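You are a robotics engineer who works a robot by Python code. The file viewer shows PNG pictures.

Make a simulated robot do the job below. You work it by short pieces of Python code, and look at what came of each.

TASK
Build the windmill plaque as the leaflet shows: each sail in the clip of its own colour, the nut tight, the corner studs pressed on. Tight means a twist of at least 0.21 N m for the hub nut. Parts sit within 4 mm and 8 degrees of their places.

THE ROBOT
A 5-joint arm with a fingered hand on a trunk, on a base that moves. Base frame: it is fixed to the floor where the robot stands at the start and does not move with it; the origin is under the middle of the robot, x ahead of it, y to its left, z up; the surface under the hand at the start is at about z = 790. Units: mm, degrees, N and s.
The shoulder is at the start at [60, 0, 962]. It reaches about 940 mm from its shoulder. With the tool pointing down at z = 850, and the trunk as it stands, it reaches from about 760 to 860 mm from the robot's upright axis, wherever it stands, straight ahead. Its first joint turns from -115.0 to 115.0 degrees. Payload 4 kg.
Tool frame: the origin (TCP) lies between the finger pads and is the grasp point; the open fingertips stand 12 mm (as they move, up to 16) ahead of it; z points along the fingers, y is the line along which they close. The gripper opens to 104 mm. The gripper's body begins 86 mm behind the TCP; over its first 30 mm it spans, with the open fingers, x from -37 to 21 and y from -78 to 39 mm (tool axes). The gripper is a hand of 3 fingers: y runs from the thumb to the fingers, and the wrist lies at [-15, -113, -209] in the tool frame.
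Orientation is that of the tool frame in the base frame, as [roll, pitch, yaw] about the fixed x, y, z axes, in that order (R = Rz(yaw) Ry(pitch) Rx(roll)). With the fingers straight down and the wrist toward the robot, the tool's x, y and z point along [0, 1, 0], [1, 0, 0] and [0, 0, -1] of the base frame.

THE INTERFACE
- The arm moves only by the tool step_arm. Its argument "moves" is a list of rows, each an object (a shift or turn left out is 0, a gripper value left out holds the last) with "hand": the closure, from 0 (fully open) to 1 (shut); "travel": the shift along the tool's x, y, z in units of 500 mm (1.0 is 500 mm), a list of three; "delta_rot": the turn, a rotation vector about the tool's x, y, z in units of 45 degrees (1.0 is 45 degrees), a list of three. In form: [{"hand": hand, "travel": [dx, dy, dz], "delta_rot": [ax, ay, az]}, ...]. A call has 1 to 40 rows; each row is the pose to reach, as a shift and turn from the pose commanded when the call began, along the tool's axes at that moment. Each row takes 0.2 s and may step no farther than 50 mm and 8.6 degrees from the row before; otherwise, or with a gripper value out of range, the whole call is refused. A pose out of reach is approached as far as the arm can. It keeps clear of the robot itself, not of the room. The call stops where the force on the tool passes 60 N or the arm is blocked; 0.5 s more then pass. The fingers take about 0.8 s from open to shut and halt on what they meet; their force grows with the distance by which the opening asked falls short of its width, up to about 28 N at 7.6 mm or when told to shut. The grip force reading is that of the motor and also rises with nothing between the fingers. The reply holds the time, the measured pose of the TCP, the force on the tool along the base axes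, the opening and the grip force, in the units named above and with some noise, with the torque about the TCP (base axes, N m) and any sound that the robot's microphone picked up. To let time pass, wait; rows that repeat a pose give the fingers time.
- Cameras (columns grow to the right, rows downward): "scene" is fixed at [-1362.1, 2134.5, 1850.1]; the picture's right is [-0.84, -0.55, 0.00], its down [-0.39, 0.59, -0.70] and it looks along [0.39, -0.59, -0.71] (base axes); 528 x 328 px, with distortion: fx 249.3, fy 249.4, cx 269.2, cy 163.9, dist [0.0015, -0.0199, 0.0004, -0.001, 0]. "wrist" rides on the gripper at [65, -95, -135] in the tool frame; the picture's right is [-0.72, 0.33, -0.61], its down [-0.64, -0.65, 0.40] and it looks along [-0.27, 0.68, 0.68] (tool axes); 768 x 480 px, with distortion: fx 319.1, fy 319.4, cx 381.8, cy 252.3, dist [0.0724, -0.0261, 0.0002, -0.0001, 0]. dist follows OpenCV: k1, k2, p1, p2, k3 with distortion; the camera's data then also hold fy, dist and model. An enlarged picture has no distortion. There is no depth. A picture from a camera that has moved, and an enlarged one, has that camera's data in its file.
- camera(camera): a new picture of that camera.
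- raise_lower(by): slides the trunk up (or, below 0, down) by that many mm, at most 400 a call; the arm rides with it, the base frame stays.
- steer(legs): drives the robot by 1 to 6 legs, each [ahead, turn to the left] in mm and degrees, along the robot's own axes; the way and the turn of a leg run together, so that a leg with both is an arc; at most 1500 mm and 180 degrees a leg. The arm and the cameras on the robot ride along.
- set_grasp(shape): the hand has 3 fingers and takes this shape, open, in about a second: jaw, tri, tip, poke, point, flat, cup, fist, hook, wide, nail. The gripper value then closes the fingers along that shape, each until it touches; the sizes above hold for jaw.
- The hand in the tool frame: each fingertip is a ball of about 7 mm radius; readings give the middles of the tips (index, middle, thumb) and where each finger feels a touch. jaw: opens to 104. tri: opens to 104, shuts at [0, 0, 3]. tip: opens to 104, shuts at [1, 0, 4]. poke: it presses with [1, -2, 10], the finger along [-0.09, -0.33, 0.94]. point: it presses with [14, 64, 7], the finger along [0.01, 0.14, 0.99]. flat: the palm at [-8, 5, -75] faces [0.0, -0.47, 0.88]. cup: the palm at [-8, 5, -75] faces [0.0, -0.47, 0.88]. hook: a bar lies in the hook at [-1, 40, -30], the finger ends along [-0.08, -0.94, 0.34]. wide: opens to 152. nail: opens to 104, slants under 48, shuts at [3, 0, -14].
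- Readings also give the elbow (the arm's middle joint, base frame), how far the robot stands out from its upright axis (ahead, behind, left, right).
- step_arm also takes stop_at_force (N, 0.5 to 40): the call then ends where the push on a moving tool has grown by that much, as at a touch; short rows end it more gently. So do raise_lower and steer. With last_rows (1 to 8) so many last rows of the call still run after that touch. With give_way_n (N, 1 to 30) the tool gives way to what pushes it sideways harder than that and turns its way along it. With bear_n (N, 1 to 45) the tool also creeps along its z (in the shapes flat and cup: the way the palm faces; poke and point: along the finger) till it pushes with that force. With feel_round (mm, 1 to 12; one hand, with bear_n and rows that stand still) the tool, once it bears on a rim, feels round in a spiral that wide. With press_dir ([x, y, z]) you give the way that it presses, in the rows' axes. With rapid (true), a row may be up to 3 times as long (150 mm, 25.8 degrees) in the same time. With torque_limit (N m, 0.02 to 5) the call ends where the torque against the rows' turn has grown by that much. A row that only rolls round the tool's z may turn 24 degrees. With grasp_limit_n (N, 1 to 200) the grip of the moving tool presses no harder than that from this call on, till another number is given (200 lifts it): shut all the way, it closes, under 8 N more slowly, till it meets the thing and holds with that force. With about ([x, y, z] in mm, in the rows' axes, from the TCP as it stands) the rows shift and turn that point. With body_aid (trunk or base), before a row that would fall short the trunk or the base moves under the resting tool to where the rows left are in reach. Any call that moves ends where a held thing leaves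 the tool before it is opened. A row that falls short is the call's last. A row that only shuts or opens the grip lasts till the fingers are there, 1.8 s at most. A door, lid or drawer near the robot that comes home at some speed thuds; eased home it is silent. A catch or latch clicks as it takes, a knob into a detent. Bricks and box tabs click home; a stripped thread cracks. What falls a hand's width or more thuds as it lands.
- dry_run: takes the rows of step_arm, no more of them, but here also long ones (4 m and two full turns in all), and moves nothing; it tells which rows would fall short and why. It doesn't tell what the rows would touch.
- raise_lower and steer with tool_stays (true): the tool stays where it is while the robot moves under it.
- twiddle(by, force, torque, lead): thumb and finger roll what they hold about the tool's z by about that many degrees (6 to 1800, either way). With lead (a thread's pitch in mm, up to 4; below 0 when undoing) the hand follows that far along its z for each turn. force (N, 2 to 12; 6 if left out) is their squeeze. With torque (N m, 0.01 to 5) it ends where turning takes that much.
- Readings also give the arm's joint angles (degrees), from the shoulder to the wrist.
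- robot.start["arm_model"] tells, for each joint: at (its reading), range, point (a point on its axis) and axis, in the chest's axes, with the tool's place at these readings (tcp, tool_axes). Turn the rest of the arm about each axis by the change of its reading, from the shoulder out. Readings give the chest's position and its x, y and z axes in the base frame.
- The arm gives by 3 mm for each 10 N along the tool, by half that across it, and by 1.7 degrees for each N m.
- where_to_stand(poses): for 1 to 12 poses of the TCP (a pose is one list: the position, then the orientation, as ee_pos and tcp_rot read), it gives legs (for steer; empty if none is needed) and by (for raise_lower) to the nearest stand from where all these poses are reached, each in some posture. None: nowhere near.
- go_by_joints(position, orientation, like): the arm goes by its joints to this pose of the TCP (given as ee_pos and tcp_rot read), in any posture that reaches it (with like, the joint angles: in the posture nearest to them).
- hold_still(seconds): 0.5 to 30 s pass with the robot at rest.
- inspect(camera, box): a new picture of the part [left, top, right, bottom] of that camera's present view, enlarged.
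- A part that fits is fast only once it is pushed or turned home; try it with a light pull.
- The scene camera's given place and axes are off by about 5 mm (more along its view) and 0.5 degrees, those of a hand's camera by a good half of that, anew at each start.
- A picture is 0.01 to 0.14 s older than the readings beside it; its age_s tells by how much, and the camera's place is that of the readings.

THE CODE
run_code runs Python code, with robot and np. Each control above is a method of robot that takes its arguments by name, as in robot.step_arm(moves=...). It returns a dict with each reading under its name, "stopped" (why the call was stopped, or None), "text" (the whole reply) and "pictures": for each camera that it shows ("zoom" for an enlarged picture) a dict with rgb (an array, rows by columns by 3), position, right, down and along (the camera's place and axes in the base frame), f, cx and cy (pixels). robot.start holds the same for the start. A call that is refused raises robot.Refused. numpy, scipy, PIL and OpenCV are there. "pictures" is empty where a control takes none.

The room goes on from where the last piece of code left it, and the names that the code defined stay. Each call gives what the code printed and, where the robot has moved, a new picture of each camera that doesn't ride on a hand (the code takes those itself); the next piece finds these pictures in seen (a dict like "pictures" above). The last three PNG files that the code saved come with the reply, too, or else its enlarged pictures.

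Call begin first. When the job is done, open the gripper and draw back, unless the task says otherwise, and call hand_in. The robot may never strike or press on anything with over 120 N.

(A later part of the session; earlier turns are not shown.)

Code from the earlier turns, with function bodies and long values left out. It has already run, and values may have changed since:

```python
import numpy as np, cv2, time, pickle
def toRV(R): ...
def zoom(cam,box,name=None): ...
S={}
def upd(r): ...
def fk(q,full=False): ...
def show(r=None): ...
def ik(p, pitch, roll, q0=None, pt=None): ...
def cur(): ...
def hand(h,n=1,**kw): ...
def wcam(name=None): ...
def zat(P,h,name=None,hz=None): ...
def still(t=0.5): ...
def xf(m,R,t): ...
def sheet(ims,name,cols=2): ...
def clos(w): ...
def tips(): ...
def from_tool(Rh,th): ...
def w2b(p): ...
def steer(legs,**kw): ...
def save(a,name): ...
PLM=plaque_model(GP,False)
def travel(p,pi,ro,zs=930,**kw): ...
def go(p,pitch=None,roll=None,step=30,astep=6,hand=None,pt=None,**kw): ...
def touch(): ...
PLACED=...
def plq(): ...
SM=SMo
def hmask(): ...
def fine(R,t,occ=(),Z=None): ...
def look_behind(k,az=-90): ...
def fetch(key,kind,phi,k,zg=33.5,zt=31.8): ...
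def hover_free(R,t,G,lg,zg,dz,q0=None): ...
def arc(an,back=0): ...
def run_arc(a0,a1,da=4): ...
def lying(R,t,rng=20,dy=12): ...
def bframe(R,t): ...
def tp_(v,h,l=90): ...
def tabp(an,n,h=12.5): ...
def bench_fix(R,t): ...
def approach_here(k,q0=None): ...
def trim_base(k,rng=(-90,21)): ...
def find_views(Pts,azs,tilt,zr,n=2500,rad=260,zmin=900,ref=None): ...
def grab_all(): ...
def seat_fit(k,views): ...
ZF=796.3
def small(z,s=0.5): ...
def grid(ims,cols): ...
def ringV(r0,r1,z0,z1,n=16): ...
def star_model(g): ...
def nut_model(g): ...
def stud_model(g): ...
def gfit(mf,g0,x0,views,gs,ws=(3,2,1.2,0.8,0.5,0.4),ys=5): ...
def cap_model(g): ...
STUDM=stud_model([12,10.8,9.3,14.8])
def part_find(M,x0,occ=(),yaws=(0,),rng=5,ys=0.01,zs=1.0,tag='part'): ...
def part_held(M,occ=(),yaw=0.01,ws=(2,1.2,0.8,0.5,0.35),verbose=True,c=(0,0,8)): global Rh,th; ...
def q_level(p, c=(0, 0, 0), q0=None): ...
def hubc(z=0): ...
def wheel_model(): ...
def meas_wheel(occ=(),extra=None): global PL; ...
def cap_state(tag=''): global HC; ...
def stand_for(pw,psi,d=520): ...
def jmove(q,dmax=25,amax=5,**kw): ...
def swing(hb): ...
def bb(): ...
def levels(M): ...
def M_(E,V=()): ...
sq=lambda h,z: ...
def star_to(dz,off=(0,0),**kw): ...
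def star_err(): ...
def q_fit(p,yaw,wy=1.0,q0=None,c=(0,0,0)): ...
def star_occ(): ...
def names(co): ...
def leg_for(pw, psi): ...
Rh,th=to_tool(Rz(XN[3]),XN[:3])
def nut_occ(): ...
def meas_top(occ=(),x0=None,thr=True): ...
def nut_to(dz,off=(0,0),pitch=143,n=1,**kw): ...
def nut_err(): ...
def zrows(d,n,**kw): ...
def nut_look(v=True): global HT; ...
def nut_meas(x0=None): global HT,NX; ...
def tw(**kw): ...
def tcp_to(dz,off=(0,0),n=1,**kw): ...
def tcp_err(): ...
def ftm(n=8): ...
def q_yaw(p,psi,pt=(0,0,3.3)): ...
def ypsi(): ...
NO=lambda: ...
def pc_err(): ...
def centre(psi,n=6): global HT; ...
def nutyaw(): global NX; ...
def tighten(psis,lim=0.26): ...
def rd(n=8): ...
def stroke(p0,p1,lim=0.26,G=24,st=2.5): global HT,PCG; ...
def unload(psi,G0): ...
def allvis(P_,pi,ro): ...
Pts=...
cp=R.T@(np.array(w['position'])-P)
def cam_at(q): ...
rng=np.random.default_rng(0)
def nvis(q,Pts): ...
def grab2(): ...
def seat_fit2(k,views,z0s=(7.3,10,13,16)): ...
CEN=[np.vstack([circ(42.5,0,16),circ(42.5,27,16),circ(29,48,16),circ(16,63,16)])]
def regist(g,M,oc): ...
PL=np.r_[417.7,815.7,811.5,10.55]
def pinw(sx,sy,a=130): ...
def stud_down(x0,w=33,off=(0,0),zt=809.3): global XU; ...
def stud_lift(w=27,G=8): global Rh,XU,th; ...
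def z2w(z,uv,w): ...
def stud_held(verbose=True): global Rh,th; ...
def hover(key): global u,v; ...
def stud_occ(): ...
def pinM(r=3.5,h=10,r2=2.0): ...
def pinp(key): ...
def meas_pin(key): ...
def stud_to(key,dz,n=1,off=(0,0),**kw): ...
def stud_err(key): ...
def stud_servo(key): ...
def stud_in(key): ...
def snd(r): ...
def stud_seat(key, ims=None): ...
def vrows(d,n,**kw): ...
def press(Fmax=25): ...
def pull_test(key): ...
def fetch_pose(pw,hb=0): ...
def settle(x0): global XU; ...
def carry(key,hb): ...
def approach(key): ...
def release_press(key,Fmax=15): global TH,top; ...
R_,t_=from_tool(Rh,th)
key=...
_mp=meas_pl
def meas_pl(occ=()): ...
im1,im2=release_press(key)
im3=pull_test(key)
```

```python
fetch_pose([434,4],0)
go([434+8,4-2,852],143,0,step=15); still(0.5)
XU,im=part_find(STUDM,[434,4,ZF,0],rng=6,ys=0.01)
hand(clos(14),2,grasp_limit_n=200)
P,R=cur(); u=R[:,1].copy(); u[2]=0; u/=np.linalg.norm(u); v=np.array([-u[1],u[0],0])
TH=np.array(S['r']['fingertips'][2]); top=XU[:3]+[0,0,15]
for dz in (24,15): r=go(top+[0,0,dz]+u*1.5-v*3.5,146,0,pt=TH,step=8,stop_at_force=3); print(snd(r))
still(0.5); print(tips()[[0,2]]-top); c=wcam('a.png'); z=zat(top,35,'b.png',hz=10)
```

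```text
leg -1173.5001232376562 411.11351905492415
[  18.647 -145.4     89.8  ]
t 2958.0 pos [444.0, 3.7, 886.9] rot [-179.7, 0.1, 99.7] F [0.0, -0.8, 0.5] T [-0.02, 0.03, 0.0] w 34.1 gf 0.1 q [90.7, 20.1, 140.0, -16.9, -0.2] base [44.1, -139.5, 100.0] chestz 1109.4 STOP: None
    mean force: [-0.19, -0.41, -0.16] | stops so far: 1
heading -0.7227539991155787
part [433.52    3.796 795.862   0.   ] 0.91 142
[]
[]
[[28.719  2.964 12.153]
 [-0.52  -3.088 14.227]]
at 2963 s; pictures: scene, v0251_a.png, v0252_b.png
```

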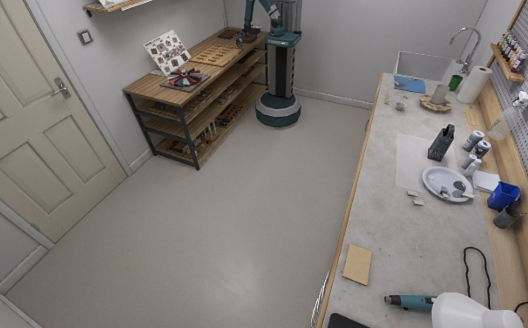

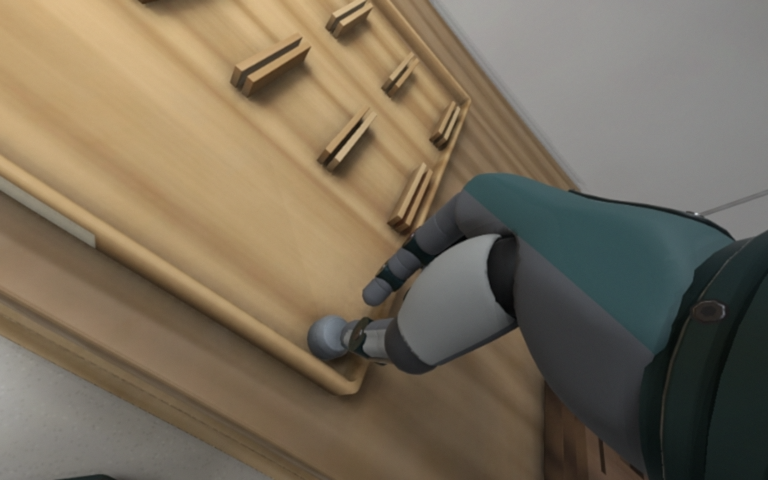

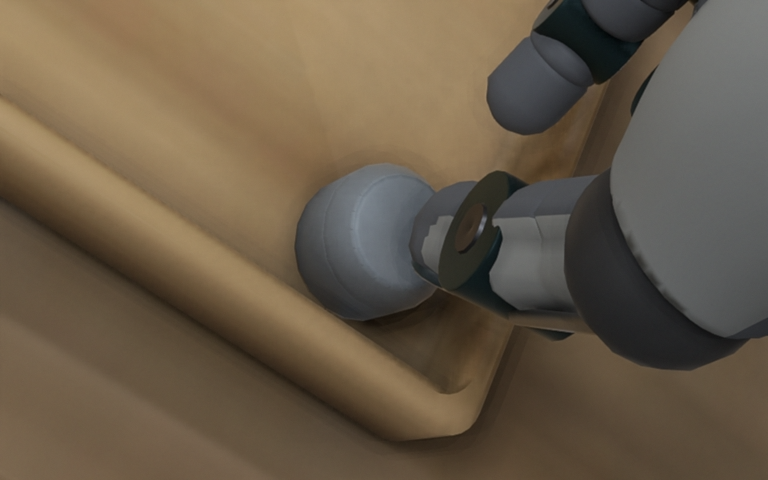

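```python
r=vrows(9,6,stop_at_force=2); print(r['contact_force'],snd(r),tips()[2]-top)
P,R=cur(); n_=12
ps=[]
for i in range(n_):
    q,ok=ik(P+(u*32+v*8)*(i+1)/n_,146,0); assert ok; ps.append(fk(q))
Pc,Rc_=P,R
rows=[{'travel':list(R.T@(p_-P)/500),'delta_rot':list(toRV(R.T@R_)/45)} for p_,R_ in ps]
print(rows[-1])
r=upd(robot.step_arm(moves=rows,bear_n=3.5,press_dir=list(R.T@np.array([0,0,-1.])))); show(); print(tips()[2]-top)
z=zat(top+u*20,40,'b.png',hz=10)
```

```text
[0.6, 0.2, 1.1] ['touch: [-, -, [2.8, -17.9, 11.6]]', "stopped in row 5: the force on the tool changed by as much as was asked; the commanded pose now lies on the row's line, as far along as the tool got"] [ 0.687 -3.689  9.407]
{'travel': [np.float64(0.01595586206101806), np.float64(0.063910770857229), np.float64(-0.0035810381629509994)], 'delta_rot': [np.float64(-0.00444525144204686), np.float64(-0.00119954406206354), np.float64(-0.022184931074676235)]}
t 2968.1 pos [479.5, 15.9, 823.1] rot [-177.0, 0.0, 100.3] F [-1.8, -0.9, 5.7] T [0.02, 0.14, 0.02] w 12.5 gf 0.0 q [89.9, 34.3, 129.8, -18.0, -0.1] base [44.1, -139.5, 100.0] chestz 1109.5 STOP: None
    touch: [-, -, [3.5, -20.5, 12.9]] | joints allow a turn about the tool's z of: [0.0, 0.0] | stops so far: 1
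[29.048  9.076  9.214]
at 2968 s; pictures: scene, v0253_b.png
```

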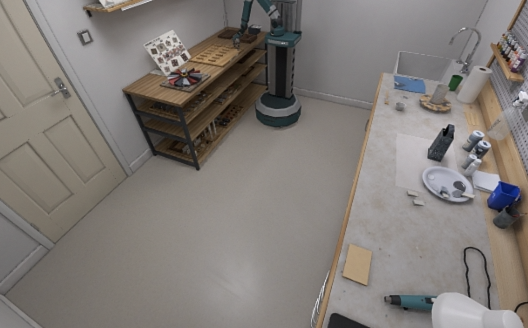

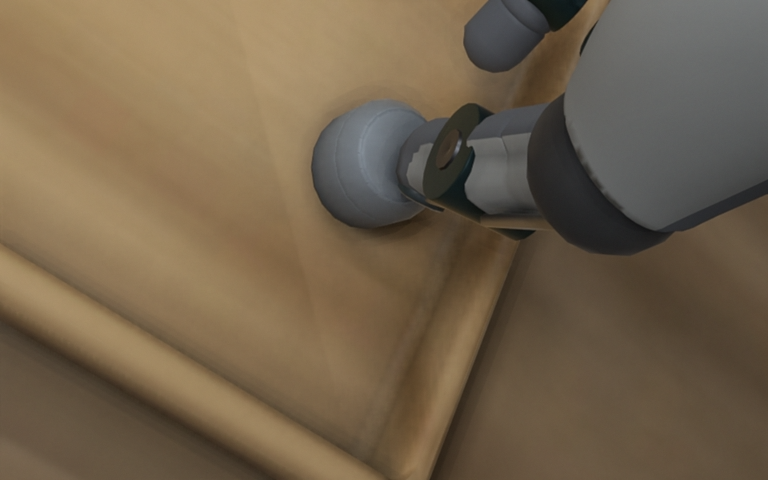

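```python
r=vrows(-10,4); P,R=cur(); go(P+[0,0,20],143,0,step=8)
im1=stud_down(XU[:2]+[28.5,12.5],w=32,zt=808.6); P,R=cur(); e=R.T@(XU[:3]-P)
if not(abs(e[0])<0.9 and abs(e[1])<1.8 and e[2]<12.1) and not S['r']['stopped']: im1=settle(XU)
P,R=cur(); e=R.T@(XU[:3]-P)
if abs(e[0])<1.2 and abs(e[1])<2.5 and e[2]<12.3:
    im2=stud_lift(); im2=stud_held(); sheet([im1,im2],'a.png',1)
else: save(im1,'a.png')
```

```text
part [466.218  16.636 796.3     0.   ] 0.95 138
part [465.465  16.666 796.128   0.   ] 0.94 104
t 2977.1 pos [465.5, 16.4, 808.7] rot [-179.5, -0.3, 100.2] F [-0.4, -0.8, -0.6] T [0.03, 0.0, 0.02] w 32.4 gf 0.0 q [89.5, 36.4, 133.2, -26.1, 0.4] base [44.1, -139.5, 100.0] chestz 1109.4 STOP: None
    joints allow a turn about the tool's z of: [0.0, 0.0] | stops so far: 1
    tips [[0.7, 23.0, 3.9], [-9.1, -3.3, -47.4], [-0.1, -23.3, 3.4]]
part [465.874  17.17  796.186   0.   ] 0.93 110
in tool [ 0.208  0.349 11.955] []
t 2980.6 pos [465.3, 16.5, 809.1] rot [-179.6, -0.2, 100.2] F [-0.1, 0.3, 3.3] T [0.06, -0.02, 0.01] w 13.1 gf 7.9 q [89.5, 36.4, 133.2, -26.1, 0.4] base [44.1, -139.5, 100.0] chestz 1109.4 STOP: None
    mean force: [-0.44, 0.19, 0.71] | touch: [[1.6, 12.2, 6.3], -, [0.0, -12.1, 2.4]] | joints allow a turn about the tool's z of: [0.0, 0.0] | stops so far: 1
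    tips [[-0.2, 14.3, 5.0], [-8.2, -2.3, -58.3], [-0.6, -17.0, 3.8]]
part [464.718  16.953 796.185   0.   ] 0.98 57
['touch: [[1.2, 10.5, 3.4], -, [0.6, -12.1, 2.0]]']
held shift [-0.082  0.308  0.26 ] rpy [ 0.333 -0.266] 0.4 in 1.0 60 w 15.1 7.6 F [0.4, 0.6, 0.2]
[ 0.475 -0.648 11.838]
held th [ 0.557 -0.829 11.629] tilt [-0.437 -0.592] in 0.92 155 w 15.1 7.6 F [0.4, 0.6, 0.2]
at 2983 s; pictures: scene, v0254_a.png
```

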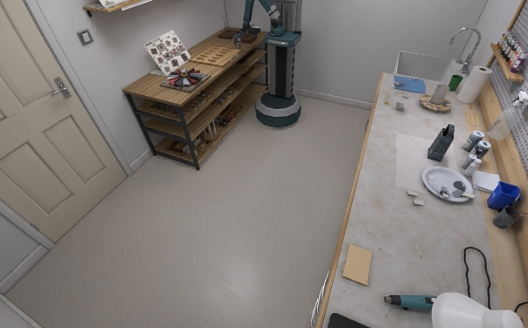

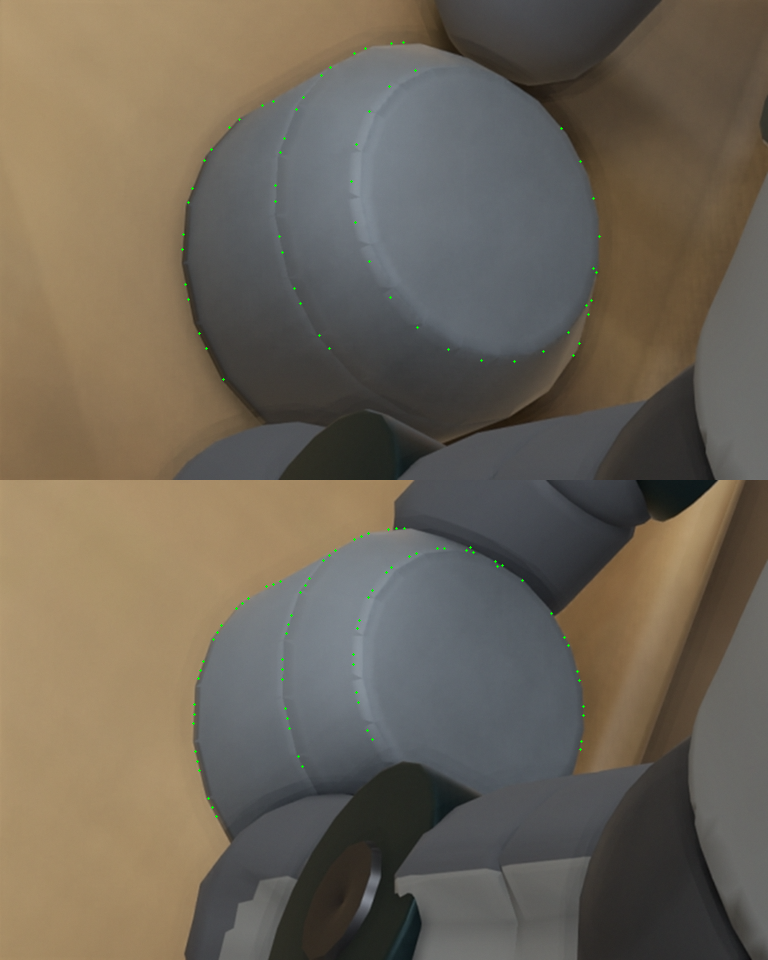

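```python
key=(-1,1); PL=np.r_[418.0,815.7,811.0,10.52]
carry(key,25); hover(key); approach(key)
```

```text
leg 756.444947513449 444.1786418757372
[ 16.221 603.465  90.2  ] ['touch: [[0.4, 10.9, 2.7], -, [-1.4, -12.3, 2.3]]']
t 2991.5 pos [275.2, 920.1, 887.0] rot [-179.8, -0.2, 123.1] F [0.2, 0.4, 0.2] T [-0.01, -0.01, 0.01] w 16.3 gf 8.1 q [67.1, 23.9, 132.5, -13.2, 0.3] base [-90.9, 596.3, 100.4] chestz 1109.6 STOP: None
    mean force: [-0.11, 0.12, -0.27] | touch: [[0.7, 10.5, 2.8], -, [0.3, -11.6, 1.7]] | stops so far: 1
heading 23.110931610906864
held th [-0.169  0.433 12.09 ] tilt [-0.825 -0.26 ] in 0.99 134 w 16.3 8.1 F [0.2, 0.4, 0.2]
plaque [415.846 816.227 812.065  10.387] 0.76 421 pin [-130.952  130.923] 0.96 44
plaque [415.853 816.243 812.089  10.388] 0.77 423 pin [-130.966  130.908] 0.85 39
t 2994.5 pos [264.7, 921.0, 856.1] rot [179.6, 0.3, 124.3] F [0.4, 0.2, 0.3] T [0.03, -0.01, -0.03] w 16.3 gf 8.5 q [66.3, 28.4, 133.9, -19.6, -0.3] base [-90.9, 596.3, 100.4] chestz 1109.6 STOP: None
    mean force: [-0.23, -0.04, 0.52] | touch: [[0.5, 10.4, 3.3], -, [0.2, -11.8, 1.6]] | stops so far: 1
held th [-0.353  0.749 12.521] tilt [-1.462 -0.261] in 0.99 134 w 16.3 8.5 F [0.4, 0.2, 0.3]
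plaque [414.887 815.818 811.454  10.341] 0.73 426 pin [-130.826  130.794] 0.91 42
[ 1.824  0.048 31.28 ]
at 2994 s; pictures: scene, v0255_a.png, v0256_b.png
```

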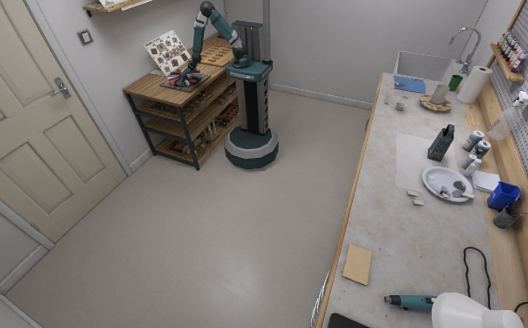

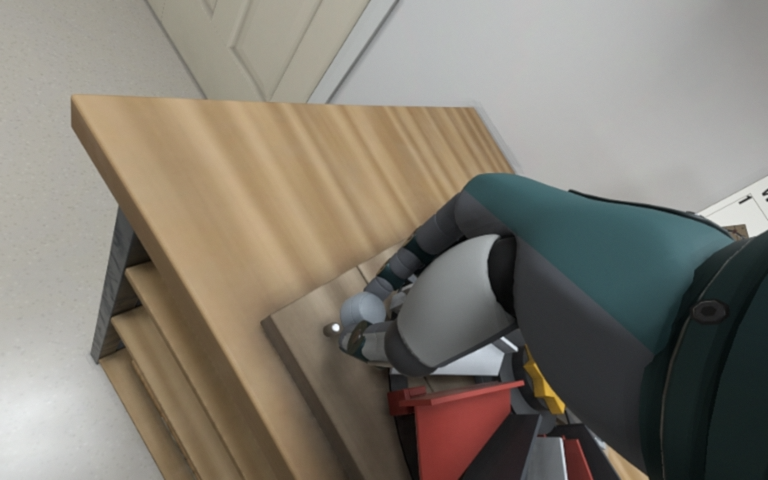

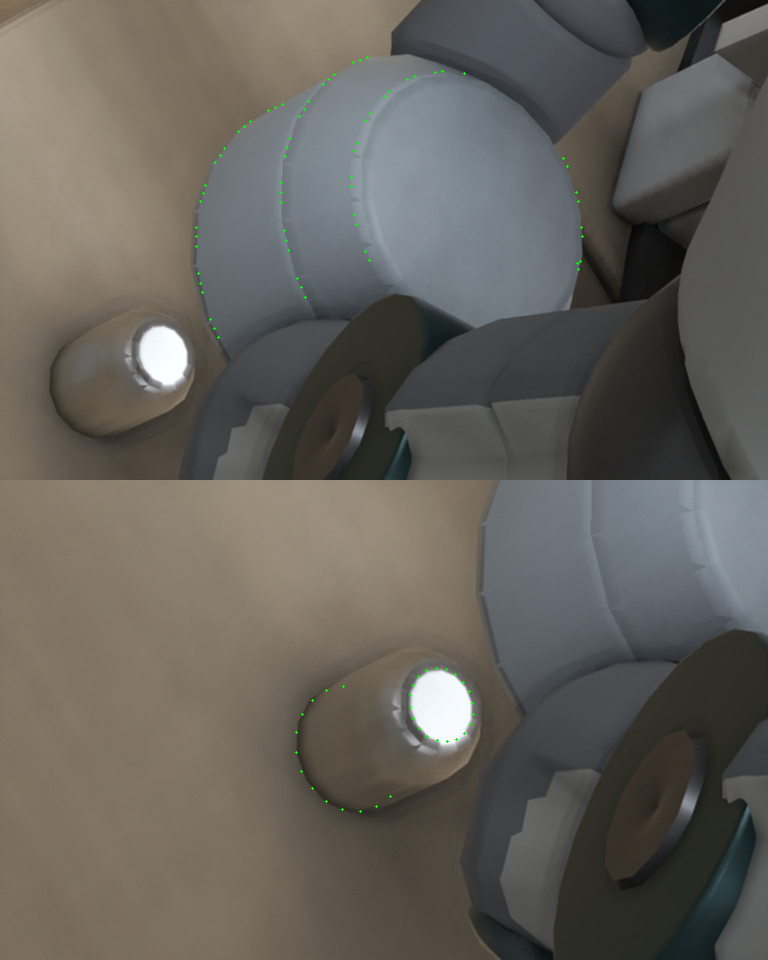

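```python
import re
def cmid(n=6):
    ys=[]
    for i in range(n):
        r=upd(robot.step_arm(moves=[{'travel':[0,0,0],'delta_rot':[0,0,0]}])); t=r.get('touch')
        a=[float(s) for s in re.findall(r'-?\d+\.?\d*',touch()[0])]
        if len(a)==6: ys.append([(a[0]+a[3])/2,(a[1]+a[4])/2])
    return np.mean(ys,0)
CM=cmid(8); print(CM)
_sh=stud_held
def stud_held(verbose=True):
    global th
    im=_sh(False); ray=th-cp; ray/=np.linalg.norm(ray); y=0.75*(CM[1]-0.15)+0.25*th[1]; th=th+ray*(y-th[1])/ray[1]
    if verbose: print('held th',th,'tilt',np.degrees(from_tool(Rh,th)[0][:2,2]),'F',S['r']['contact_force'])
    return im
stud_held(); im1=stud_servo(key); print(PL); im2=stud_in(key); sheet([im1,im2],'b.png',1)
```

```text
[ 0.05  -0.537]
held th [ 0.324 -0.297 10.982] tilt [-1.448 -0.275] F [-0.2, 0.3, 0.1]
0 [-0.394 -0.457 11.626] [ 0.41  -0.748 11.208] 0.79 [-0.07, 0.46, 0.42] ['touch: [[0.1, 10.1, 2.6], -, [0.4, -12.0, 1.8]]']
1 [-0.98  -0.41  15.116] [ 0.393 -0.748 11.229] 0.69 [0.01, -0.26, 0.07] ['touch: [[-0.3, 10.8, 3.7], -, [0.1, -11.7, 1.9]]']
2 [ 0.438 -0.01  12.263] [ 0.391 -0.757 11.238] 0.72 [0.28, -0.03, -0.34] ['touch: [[-0.6, 11.1, 3.2], -, [-0.7, -11.8, 2.2]]']
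[414.23  816.608 812.201  10.461]
t 3003.1 pos [264.4, 921.4, 830.5] rot [-179.8, 0.2, 124.3] F [-0.2, -0.3, 0.1] T [-0.01, 0.03, 0.01] w 16.3 gf 8.3 q [66.3, 32.9, 132.6, -22.4, -0.3] base [-90.9, 596.3, 100.4] chestz 1109.6 STOP: None
    mean force: [0.29, 0.12, -0.06] | touch: [[-0.7, 11.5, 2.7], -, [-0.1, -12.2, 2.3]] | stops so far: 1
held th [ 0.377 -0.755 11.24 ] tilt [0.865 0.31 ] F [-0.2, -0.3, 0.1]
err [ 1.645 -0.121  6.695]
t 3005.0 pos [265.0, 923.7, 825.3] rot [-179.8, 0.2, 124.3] F [0.6, 0.9, 0.1] T [-0.01, 0.02, 0.01] w 16.3 gf 8.1 q [66.3, 33.8, 132.5, -23.2, -0.3] base [-90.9, 596.3, 100.4] chestz 1109.6 STOP: None
    mean force: [1.02, -0.37, 0.11] | touch: [[0.4, 11.4, 2.9], -, [0.1, -10.7, 2.2]] | stops so far: 1
held th [ 0.218 -0.684 10.779] tilt [-0.198  1.703] F [0.6, 0.9, 0.1]
err [ 1.834 -0.657  2.123]
t 3006.7 pos [263.6, 920.8, 823.8] rot [-179.8, 0.2, 124.3] F [1.2, -0.4, 0.6] T [0.0, 0.01, -0.01] w 16.3 gf 8.2 q [66.3, 34.0, 132.5, -23.3, -0.3] base [-90.9, 596.3, 100.4] chestz 1109.6 STOP: None
    mean force: [1.32, -0.58, -0.08] | touch: [[0.8, 11.0, 3.0], -, [0.2, -11.4, 2.6]] | stops so far: 1
held th [ 0.067 -0.667 10.628] tilt [-0.096  2.208] F [1.2, -0.4, 0.6]
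err [ 1.698 -0.623  1.088]
at 3007 s; pictures: scene, v0257_b.png
```

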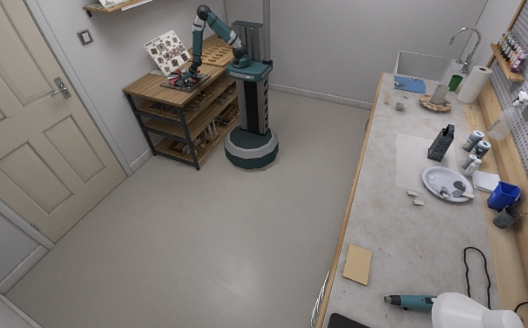

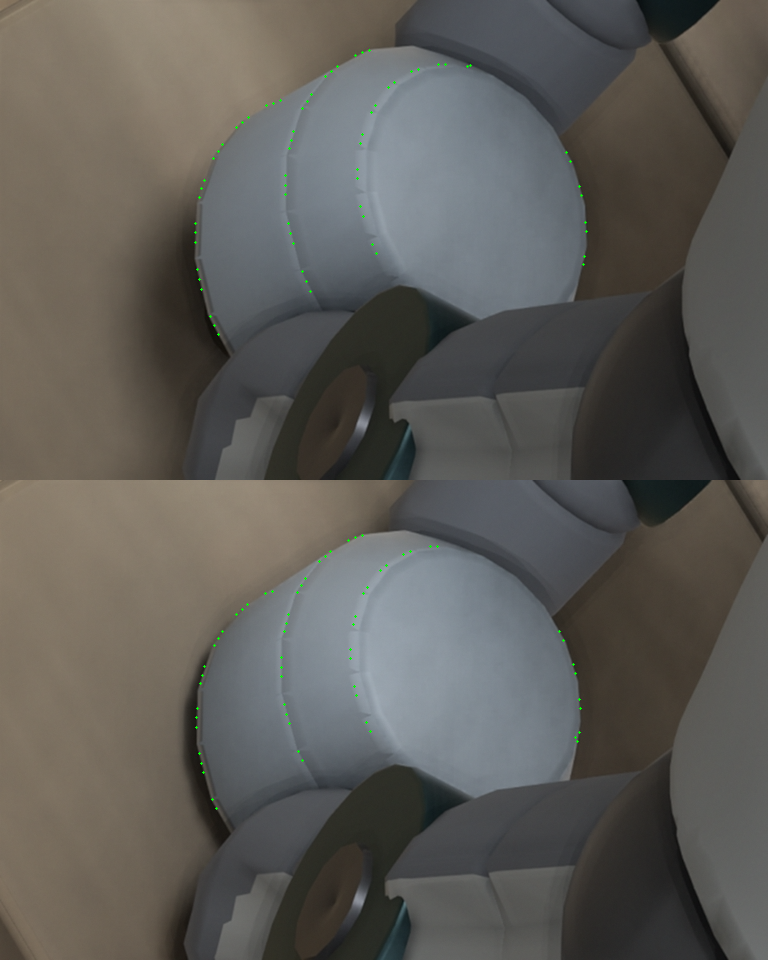

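```python
im1,im2=release_press(key); im3=pull_test(key); sheet([im1,im2,im3],'a.png',2)
```

```text
['touch: [[-0.5, 11.4, 2.6], -, [-0.4, -11.0, 2.7]]']
[]
[]
stud (-1, 1) off [ 0.433 -0.19  -0.552] 0.99 306
[]
[]
[[26.001 14.684 10.652]
 [ 2.24  -2.505 14.857]]
[-1.4, -0.3, 2.0] ['touch: [-, -, [1.3, -18.1, 11.7]]', 'heard: snap', "stopped in row 6: the force on the tool changed by as much as was asked; the commanded pose now lies on the row's line, as far along as the tool got"] [ 2.304 -1.445  8.464]
0 [-0.47 -0.72  5.36] [277.7, 928.8, 836.9] [0.1, -14.3, 2.7] ['touch: [-, -, [0.1, -18.4, 11.9]]'] []
1 [-1.59 -1.05  9.49] [278.8, 930.1, 837.1] [-0.8, -16.3, 3.2] ['touch: [-, -, [0.2, -18.8, 11.3]]'] []
2 [-2.59 -2.36 12.61] [278.5, 929.6, 836.6] [-0.8, -16.3, 3.2] ['touch: [-, -, [0.7, -18.8, 12.4]]'] []
3 [-3.32 -3.29 15.92] [279.1, 929.9, 836.6] [0.2, -15.0, 3.2] ['touch: [-, -, [0.7, -17.6, 11.7]]'] []
[]
in tool [ 1.752 -2.449 13.654] []
F0 [-1.33 -0.44  2.15] ['touch: [[0.4, 11.9, 6.1], -, [-0.2, -11.5, 5.7]]']
[-0.87 -0.32  0.79] 0.3 ['touch: [[0.1, 12.2, 5.8], -, [-0.4, -11.2, 6.2]]']
[-0.65 -0.16  0.02] 1.3 ['touch: [[-0.1, 10.7, 6.2], -, [-0.6, -11.7, 5.8]]']
[-0.63 -0.47  0.27] 2.3 ['touch: [[-0.6, 9.6, 6.0], -, [0.3, -10.0, 5.8]]']
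[-0.52 -0.48 -0.09] 3.2 ['touch: [[0.5, 10.7, 6.0], -, [0.0, -7.5, 6.5]]']
[]
stud (-1, 1) off [ 0.347  0.203 -0.735] 0.98 315
at 3044 s; pictures: scene, v0258_a.png
```

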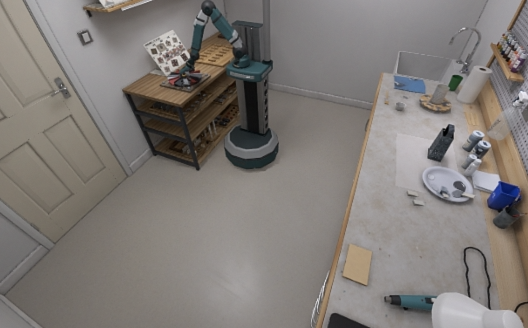

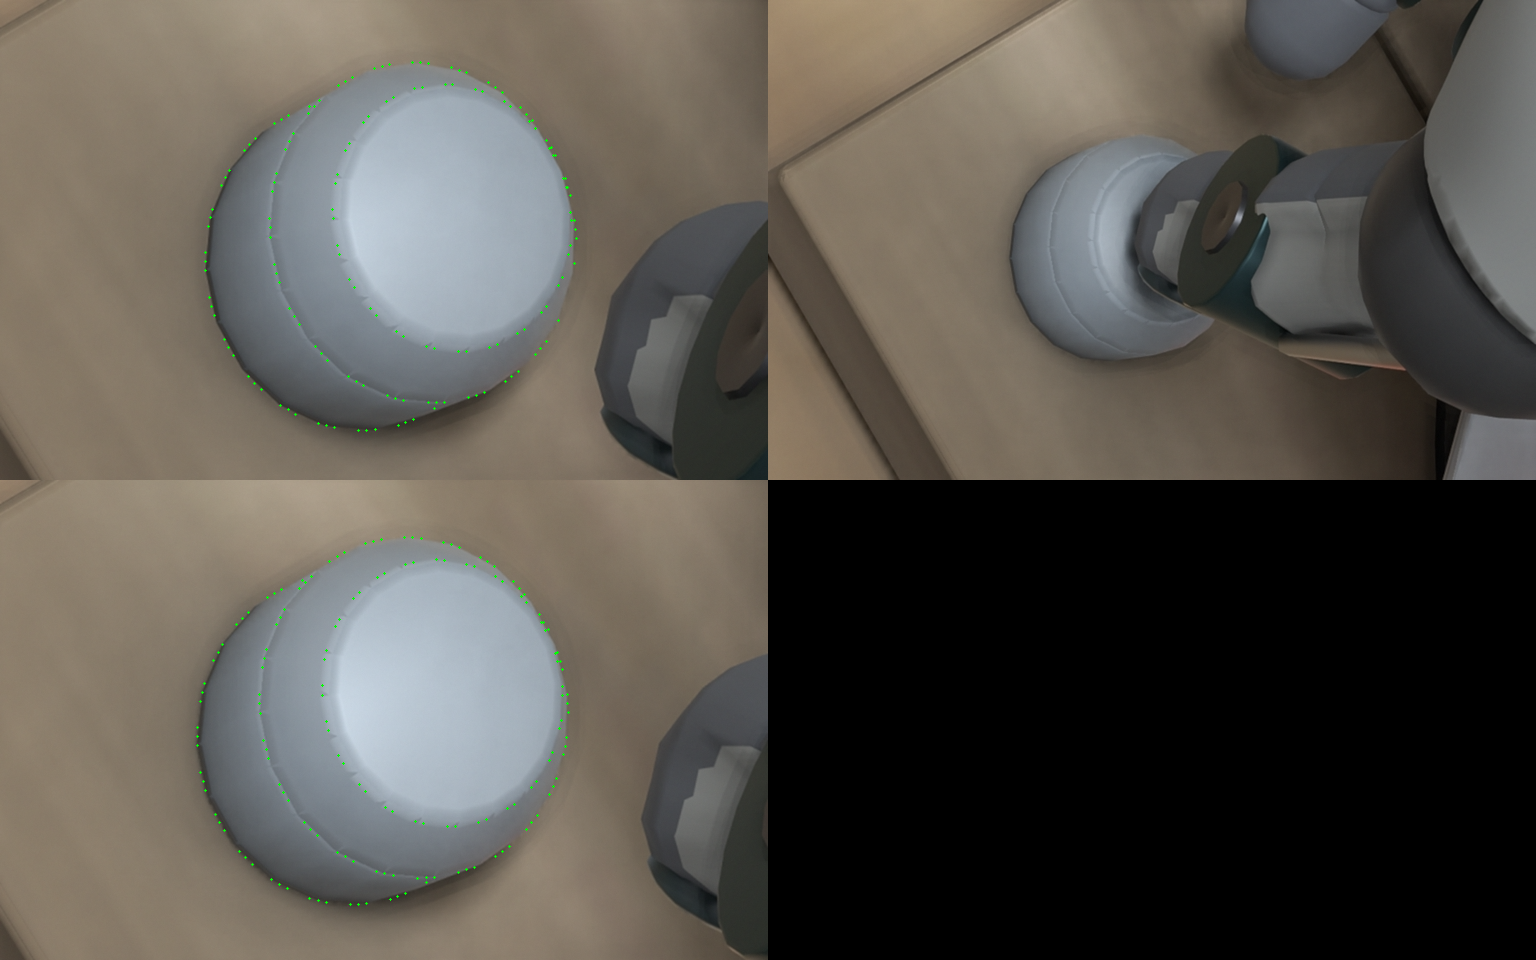

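```python
hand(clos(33),2,grasp_limit_n=200); p=pinp(key)
go(p+[0,0,30],143,0,step=8); go(p+[0,0,20],143,0,step=4,stop_at_force=3); still(0.5)
im=settle(np.r_[p,0])
hand(clos(27),2); hand(1.0,3,grasp_limit_n=7); still(0.6); print(S['r']['mean force'],touch()); z0=S['r']['ee_pos'][2]
for k_ in range(4):
    r=vrows(-1.0,2); s1=snd(r); still(0.8); F=np.array(S['r']['mean force']); print(F,round(S['r']['ee_pos'][2]-z0,1),s1)
    if F[2]<-1.8: break
r=hand(clos(33),3); print(snd(r)); P,R=cur(); go(P+[0,0,10],143,0,step=4,stop_at_force=4); go(P+[0,0,32],143,0,step=8)
go(P+[0,0,40]+u*10-v*8,143,0,step=8); still(0.5); i=meas_pl(); im1=stud_seat(key)
go(cur()[0]+[0,0,50],143,0,step=15); hand(clos(14),2,grasp_limit_n=200)
k=6; Rp,tp=plq(); Rk_,tk_=PLACED[k]; top=Rp@(Rk_@[104,0,39]+tk_)+tp
TH=np.array(S['r']['fingertips'][2]); q,ok=ik(top+[0,0,35],136,0,pt=TH); print(q,ok)
travel(fk(q)[0],136,0,zs=915); still(0.5); i=meas_pl(); Rp,tp=plq(); top=Rp@(Rk_@[104,0,39]+tk_)+tp; print(PL,i['in'])
P,R=cur(); u=R[:,1].copy(); u[2]=0; u/=np.linalg.norm(u); v=np.array([-u[1],u[0],0])
for dz in (20,14): r=go(top+[0,0,dz]-v*1.5,136,0,pt=TH,step=8,stop_at_force=3); print(snd(r))
still(0.5); i=meas_pl(); Rp,tp=plq(); top=Rp@(Rk_@[104,0,39]+tk_)+tp; print(tips()[[0,2]]-top,(tips()[2]-top)@v)
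z=zat(top,24,hz=10); sheet([im1,z['rgb']],'a.png',1)
```

```text
part [263.639 920.848 813.103   0.   ] 0.99 116
part [263.788 920.745 812.736  -0.   ] 0.99 109
in tool [-0.373  0.535 11.36 ] [-0.13, -0.01, 0.18] []
[0.28, 0.35, -0.01] ['touch: [[1.2, 12.4, 2.9], -, [0.1, -10.4, 2.2]]']
[-1.6   1.22 -0.76] 0.8 ['touch: [[1.2, 12.7, 2.9], -, [1.4, -11.4, 2.6]]']
[-1.26  1.99 -2.45] 1.9 ['touch: [[0.9, 13.0, 4.1], -, [1.6, -11.7, 4.3]]']
[]
stud (-1, 1) off [ 0.37   0.231 -0.758] 0.99 315
[ 83.449  19.64  142.368 -26.009   0.   ] True
[417.647 815.298 813.096  10.467] 0.59
[]
[]
[[27.957  6.571 18.517]
 [ 1.446 -0.971 16.543]] -1.3498756474859646
at 3068 s; pictures: scene, v0259_a.png
```

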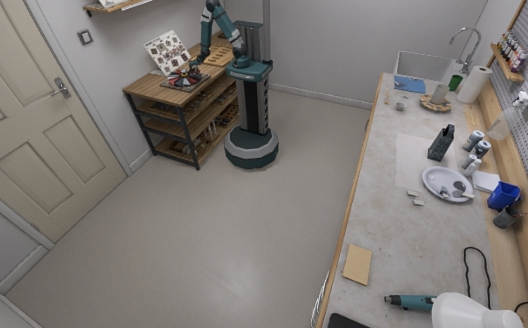

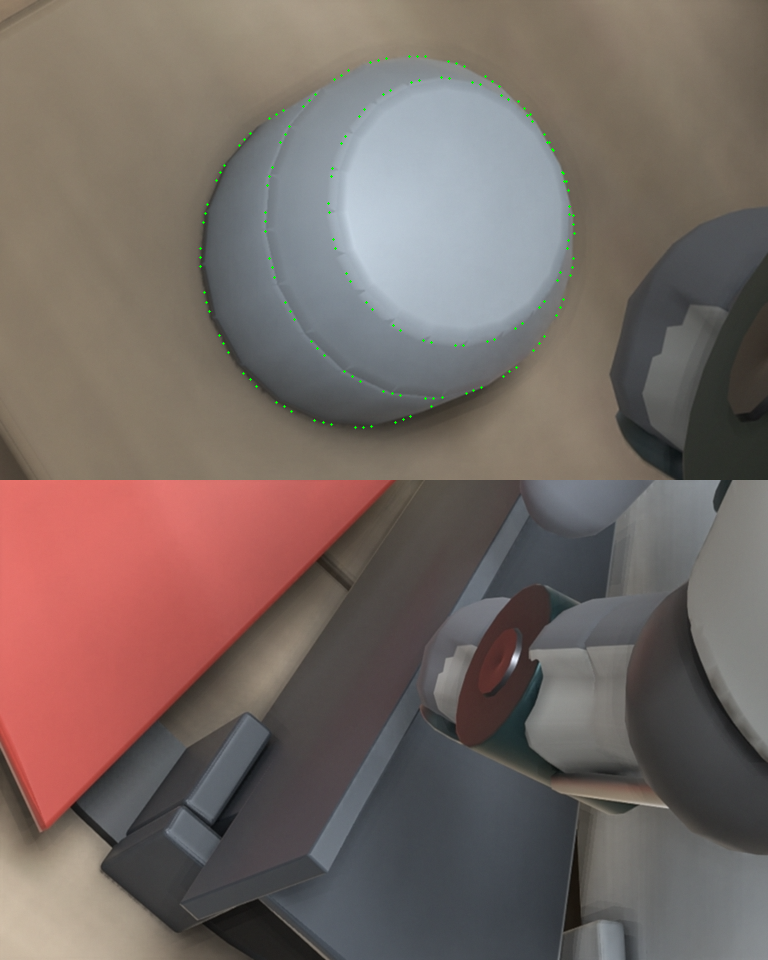

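```python
r=vrows(11,8,stop_at_force=2); print(r['contact_force'],snd(r),tips()[2]-top)
for k_ in range(4):
    r=vrows(1.2,2); s1=snd(r); r=upd(robot.hold_still(seconds=0.5)); F=np.array(r['mean force']); print(F,r['ee_pos'],s1,tips()[2]-top)
    if F[2]>7 or np.hypot(*F[:2])>4: break
z=zat(top,24,'a.png',hz=10)
r=vrows(-14,5); print(snd(r)); go(cur()[0]+[0,0,45],143,0,step=12); show()
```

```text
[0.1, 0.1, 1.0] ['touch: [-, -, [1.5, -18.7, 12.6]]', "stopped in row 8: the force on the tool changed by as much as was asked; the commanded pose now lies on the row's line, as far along as the tool got"] [ 0.812 -1.119  8.484]
[-0.88  0.01  4.2 ] [309.3, 794.6, 871.5] ['touch: [-, -, [3.0, -18.2, 11.9]]'] [ 2.437 -0.372  8.935]
[0.08 0.59 3.22] [310.1, 793.6, 870.8] ['touch: [-, -, [1.8, -18.6, 11.9]]'] [ 1.147 -1.834  8.691]
[-1.94  0.09 10.02] [309.9, 793.5, 871.0] ['touch: [-, -, [2.3, -17.0, 11.5]]'] [ 1.205 -2.581  7.726]
[]
t 3076.2 pos [311.6, 793.7, 927.1] rot [179.9, 0.1, 106.7] F [-0.1, -0.6, 1.2] T [0.01, -0.02, -0.01] w 13.1 gf 0.1 q [83.8, 14.2, 137.3, -8.5, -0.3] base [-90.9, 596.3, 100.4] chestz 1109.1 STOP: None
    joints allow a turn about the tool's z of: [0.0, 0.0] | stops so far: 1
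at 3076 s; pictures: scene, v0260_a.png
```

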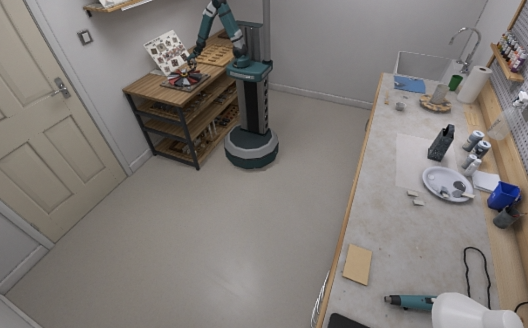

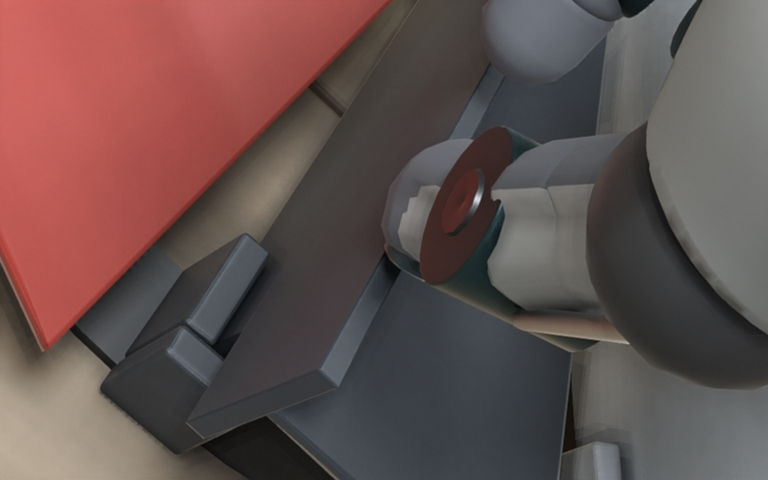

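```python
hand(clos(38),2); PL=np.r_[417.8,815.7,811.4,10.52]; Rp,tp=plq(); m=hmask()
cands=[]
for it in range(4000):
    P_=tp+np.r_[rng.uniform(-100,200),rng.uniform(-200,170),rng.uniform(130,260)]; pi=rng.uniform(135,190); ro=rng.uniform(-35,45)
    if w2b(P_[:2])[0]>690: continue
    q,ok=ik(P_,pi,ro)
    if not ok: continue
    ok,cpos=nvis(q,Pts); cands.append((ok.sum(),np.linalg.norm(cpos-tp),Rp.T@(cpos-tp),P_,pi,ro))
sel=[]
for tgt_,nm_ in (([0,0],40),([-170,-40],36),([-20,150],30),([-10,-150],30)):
    c_=max([c for c in cands if c[0]>=nm_],key=lambda c:c[0]*0.3-c[1]/40-np.linalg.norm(c[2][:2]-tgt_)/10); print(c_[0],round(c_[1]),c_[2].round(),c_[3].round(),round(c_[4]),round(c_[5])); sel.append(c_)
GV=[]
for j,c_ in enumerate(sel):
    travel(c_[3],c_[4],c_[5],zs=1000); still(0.5); show(); GV.append(grab2())
    if j==0:
        c=wcam('a.png'); Rp,tp=plq(); z=zat(tp+[0,0,20],175,'b.png',hz=20)
```

```text
40 403 [-18. -15. 402.] [ 426.  739. 1044.] 169 13
39 396 [-177.  -28.  353.] [ 322.  698. 1010.] 152 6
32 439 [ -3. 137. 417.] [ 450.  919. 1061.] 177 -34
31 422 [  -5. -131.  400.] [ 459.  626. 1043.] 180 -27
t 3080.5 pos [424.3, 738.6, 1045.9] rot [-153.7, -2.4, 84.0] F [0.4, -0.3, -0.1] T [-0.04, -0.04, 0.0] w 37.3 gf 0.0 q [93.8, 25.9, 89.2, 54.0, 12.8] base [-90.9, 596.3, 100.4] chestz 1109.1 STOP: None
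    mean force: [-0.48, 0.1, -0.1] | stops so far: 1
[418.759 814.356 810.543  10.693] 0.63 4190
t 3082.3 pos [324.0, 701.2, 1009.8] rot [-171.0, -2.9, 88.2] F [0.0, 0.8, 0.0] T [-0.04, -0.01, -0.01] w 37.3 gf 0.1 q [96.8, 3.8, 128.7, 19.4, 6.0] base [-90.9, 596.3, 100.4] chestz 1109.1 STOP: None
    mean force: [0.0, -0.04, 0.32] | stops so far: 1
[418.546 814.638 811.156  10.739] 0.64 4012
t 3085.7 pos [449.6, 919.6, 1059.5] rot [-145.1, 1.4, 149.9] F [0.9, 0.4, -0.3] T [0.01, -0.01, 0.02] w 37.3 gf 0.1 q [74.1, 49.5, 47.4, 80.6, -33.6] base [-90.9, 596.3, 100.4] chestz 1109.1 STOP: None
    mean force: [-0.21, -0.04, 0.2] | stops so far: 1
[418.693 814.918 810.724  10.751] 0.6 3218
t 3088.0 pos [462.2, 625.2, 1045.2] rot [-143.0, 0.1, 114.2] F [0.1, -0.6, 0.9] T [0.0, 0.02, -0.02] w 37.3 gf 0.0 q [103.2, 40.9, 64.9, 74.0, -27.1] base [-90.9, 596.3, 100.4] chestz 1109.1 STOP: None
    mean force: [-0.36, 0.55, 0.37] | stops so far: 1
[419.499 814.598 811.484  10.742] 0.67 3383
at 3088 s; pictures: scene, v0261_a.png, v0262_b.png
```

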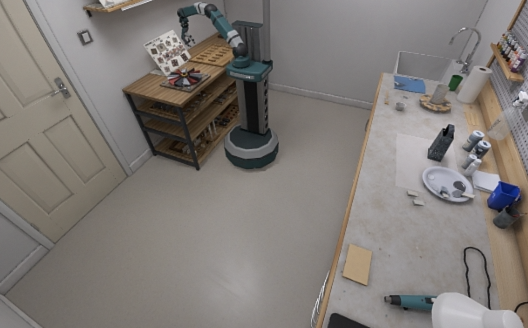

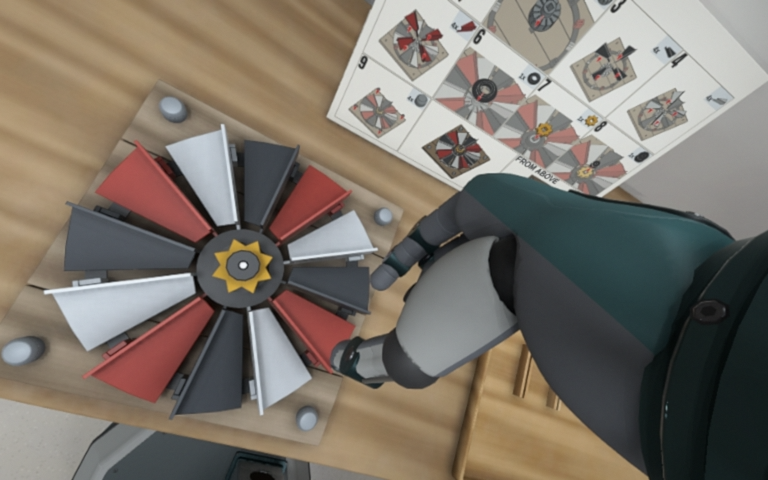

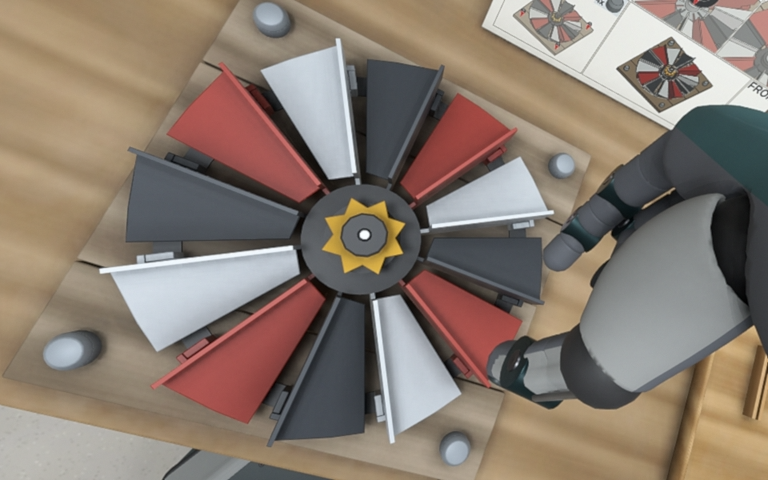

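```python
oc=CEN+sum([xf(SM,*PLACED[j])['V'] for j in PLACED],[])
for g in GV: regist(g,PLM,oc)
for k in range(12):
    vw=[g[k] for g in GV if k in g]
    x,i,po,oc_=seat_fit2(k,vw,z0s=(7.6,)); print(k,'rad %.1f zin %.1f zout %.1f lean %.1f yin %.1f yout %.1f'%tuple(x),i['in'],i['n'])
c_=sel[0]; travel(c_[3],c_[4],c_[5],zs=1000); still(0.5)
z1=zoom('wrist',(330,60,560,204)); z2=zoom('wrist',(420,110,500,195)); z3=zoom('wrist',(480,70,680,195))
i=meas_pl(); HT=np.r_[PL[:3],10.0]; NX=np.r_[PL[:2],PL[2]+48,11.2]
z4=zat(PL[:3]+[0,0,50],32,hz=10)
sheet([z1['rgb'],cv2.resize(z2['rgb'],(768,480)) if z2['rgb'].shape!=(480,768,3) else z2['rgb'],z3['rgb'],z4['rgb']],'a.png',2)
```

```text
reg [ 0.095 -0.041 -0.145] [ 0.048 -0.007 -0.305] 0.74 1255
reg [-0.691  0.023  0.953] [ 0.034  0.329 -0.3  ] 0.75 778
reg [-0.109 -0.195 -0.302] [-0.071  0.088 -0.388] 0.81 831
reg [ 0.044  0.125 -0.255] [ 0.076 -0.085 -0.263] 0.73 581
0 rad -0.6 zin 8.2 zout 7.6 lean -3.5 yin -0.2 yout 0.4 0.86 784
1 rad -0.3 zin 8.0 zout 8.1 lean -3.4 yin 0.1 yout 0.4 0.97 861
2 rad 0.6 zin 7.5 zout 8.1 lean -3.3 yin 0.1 yout 0.4 0.89 835
3 rad -1.6 zin 7.2 zout 7.3 lean -3.2 yin 0.0 yout 0.4 0.85 853
4 rad -1.4 zin 7.5 zout 7.2 lean -3.4 yin 0.1 yout 0.4 0.82 1014
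5 rad 0.3 zin 8.3 zout 8.3 lean -3.1 yin 0.1 yout 0.4 0.78 906
6 rad -1.3 zin 8.4 zout 8.2 lean -3.2 yin -0.2 yout 0.4 0.84 845
7 rad -0.5 zin 8.0 zout 8.0 lean -3.3 yin -0.3 yout -0.1 0.92 951
8 rad -0.7 zin 7.9 zout 7.7 lean -3.3 yin -0.3 yout -0.0 0.85 830
9 rad -0.3 zin 7.4 zout 7.4 lean -3.4 yin -0.3 yout 0.1 0.79 862
10 rad 0.5 zin 7.8 zout 7.8 lean -3.3 yin -0.2 yout 0.1 0.96 951
11 rad -1.0 zin 7.7 zout 8.1 lean -3.3 yin -0.2 yout 0.2 0.86 949
at 3090 s; pictures: scene, v0263_a.png
```

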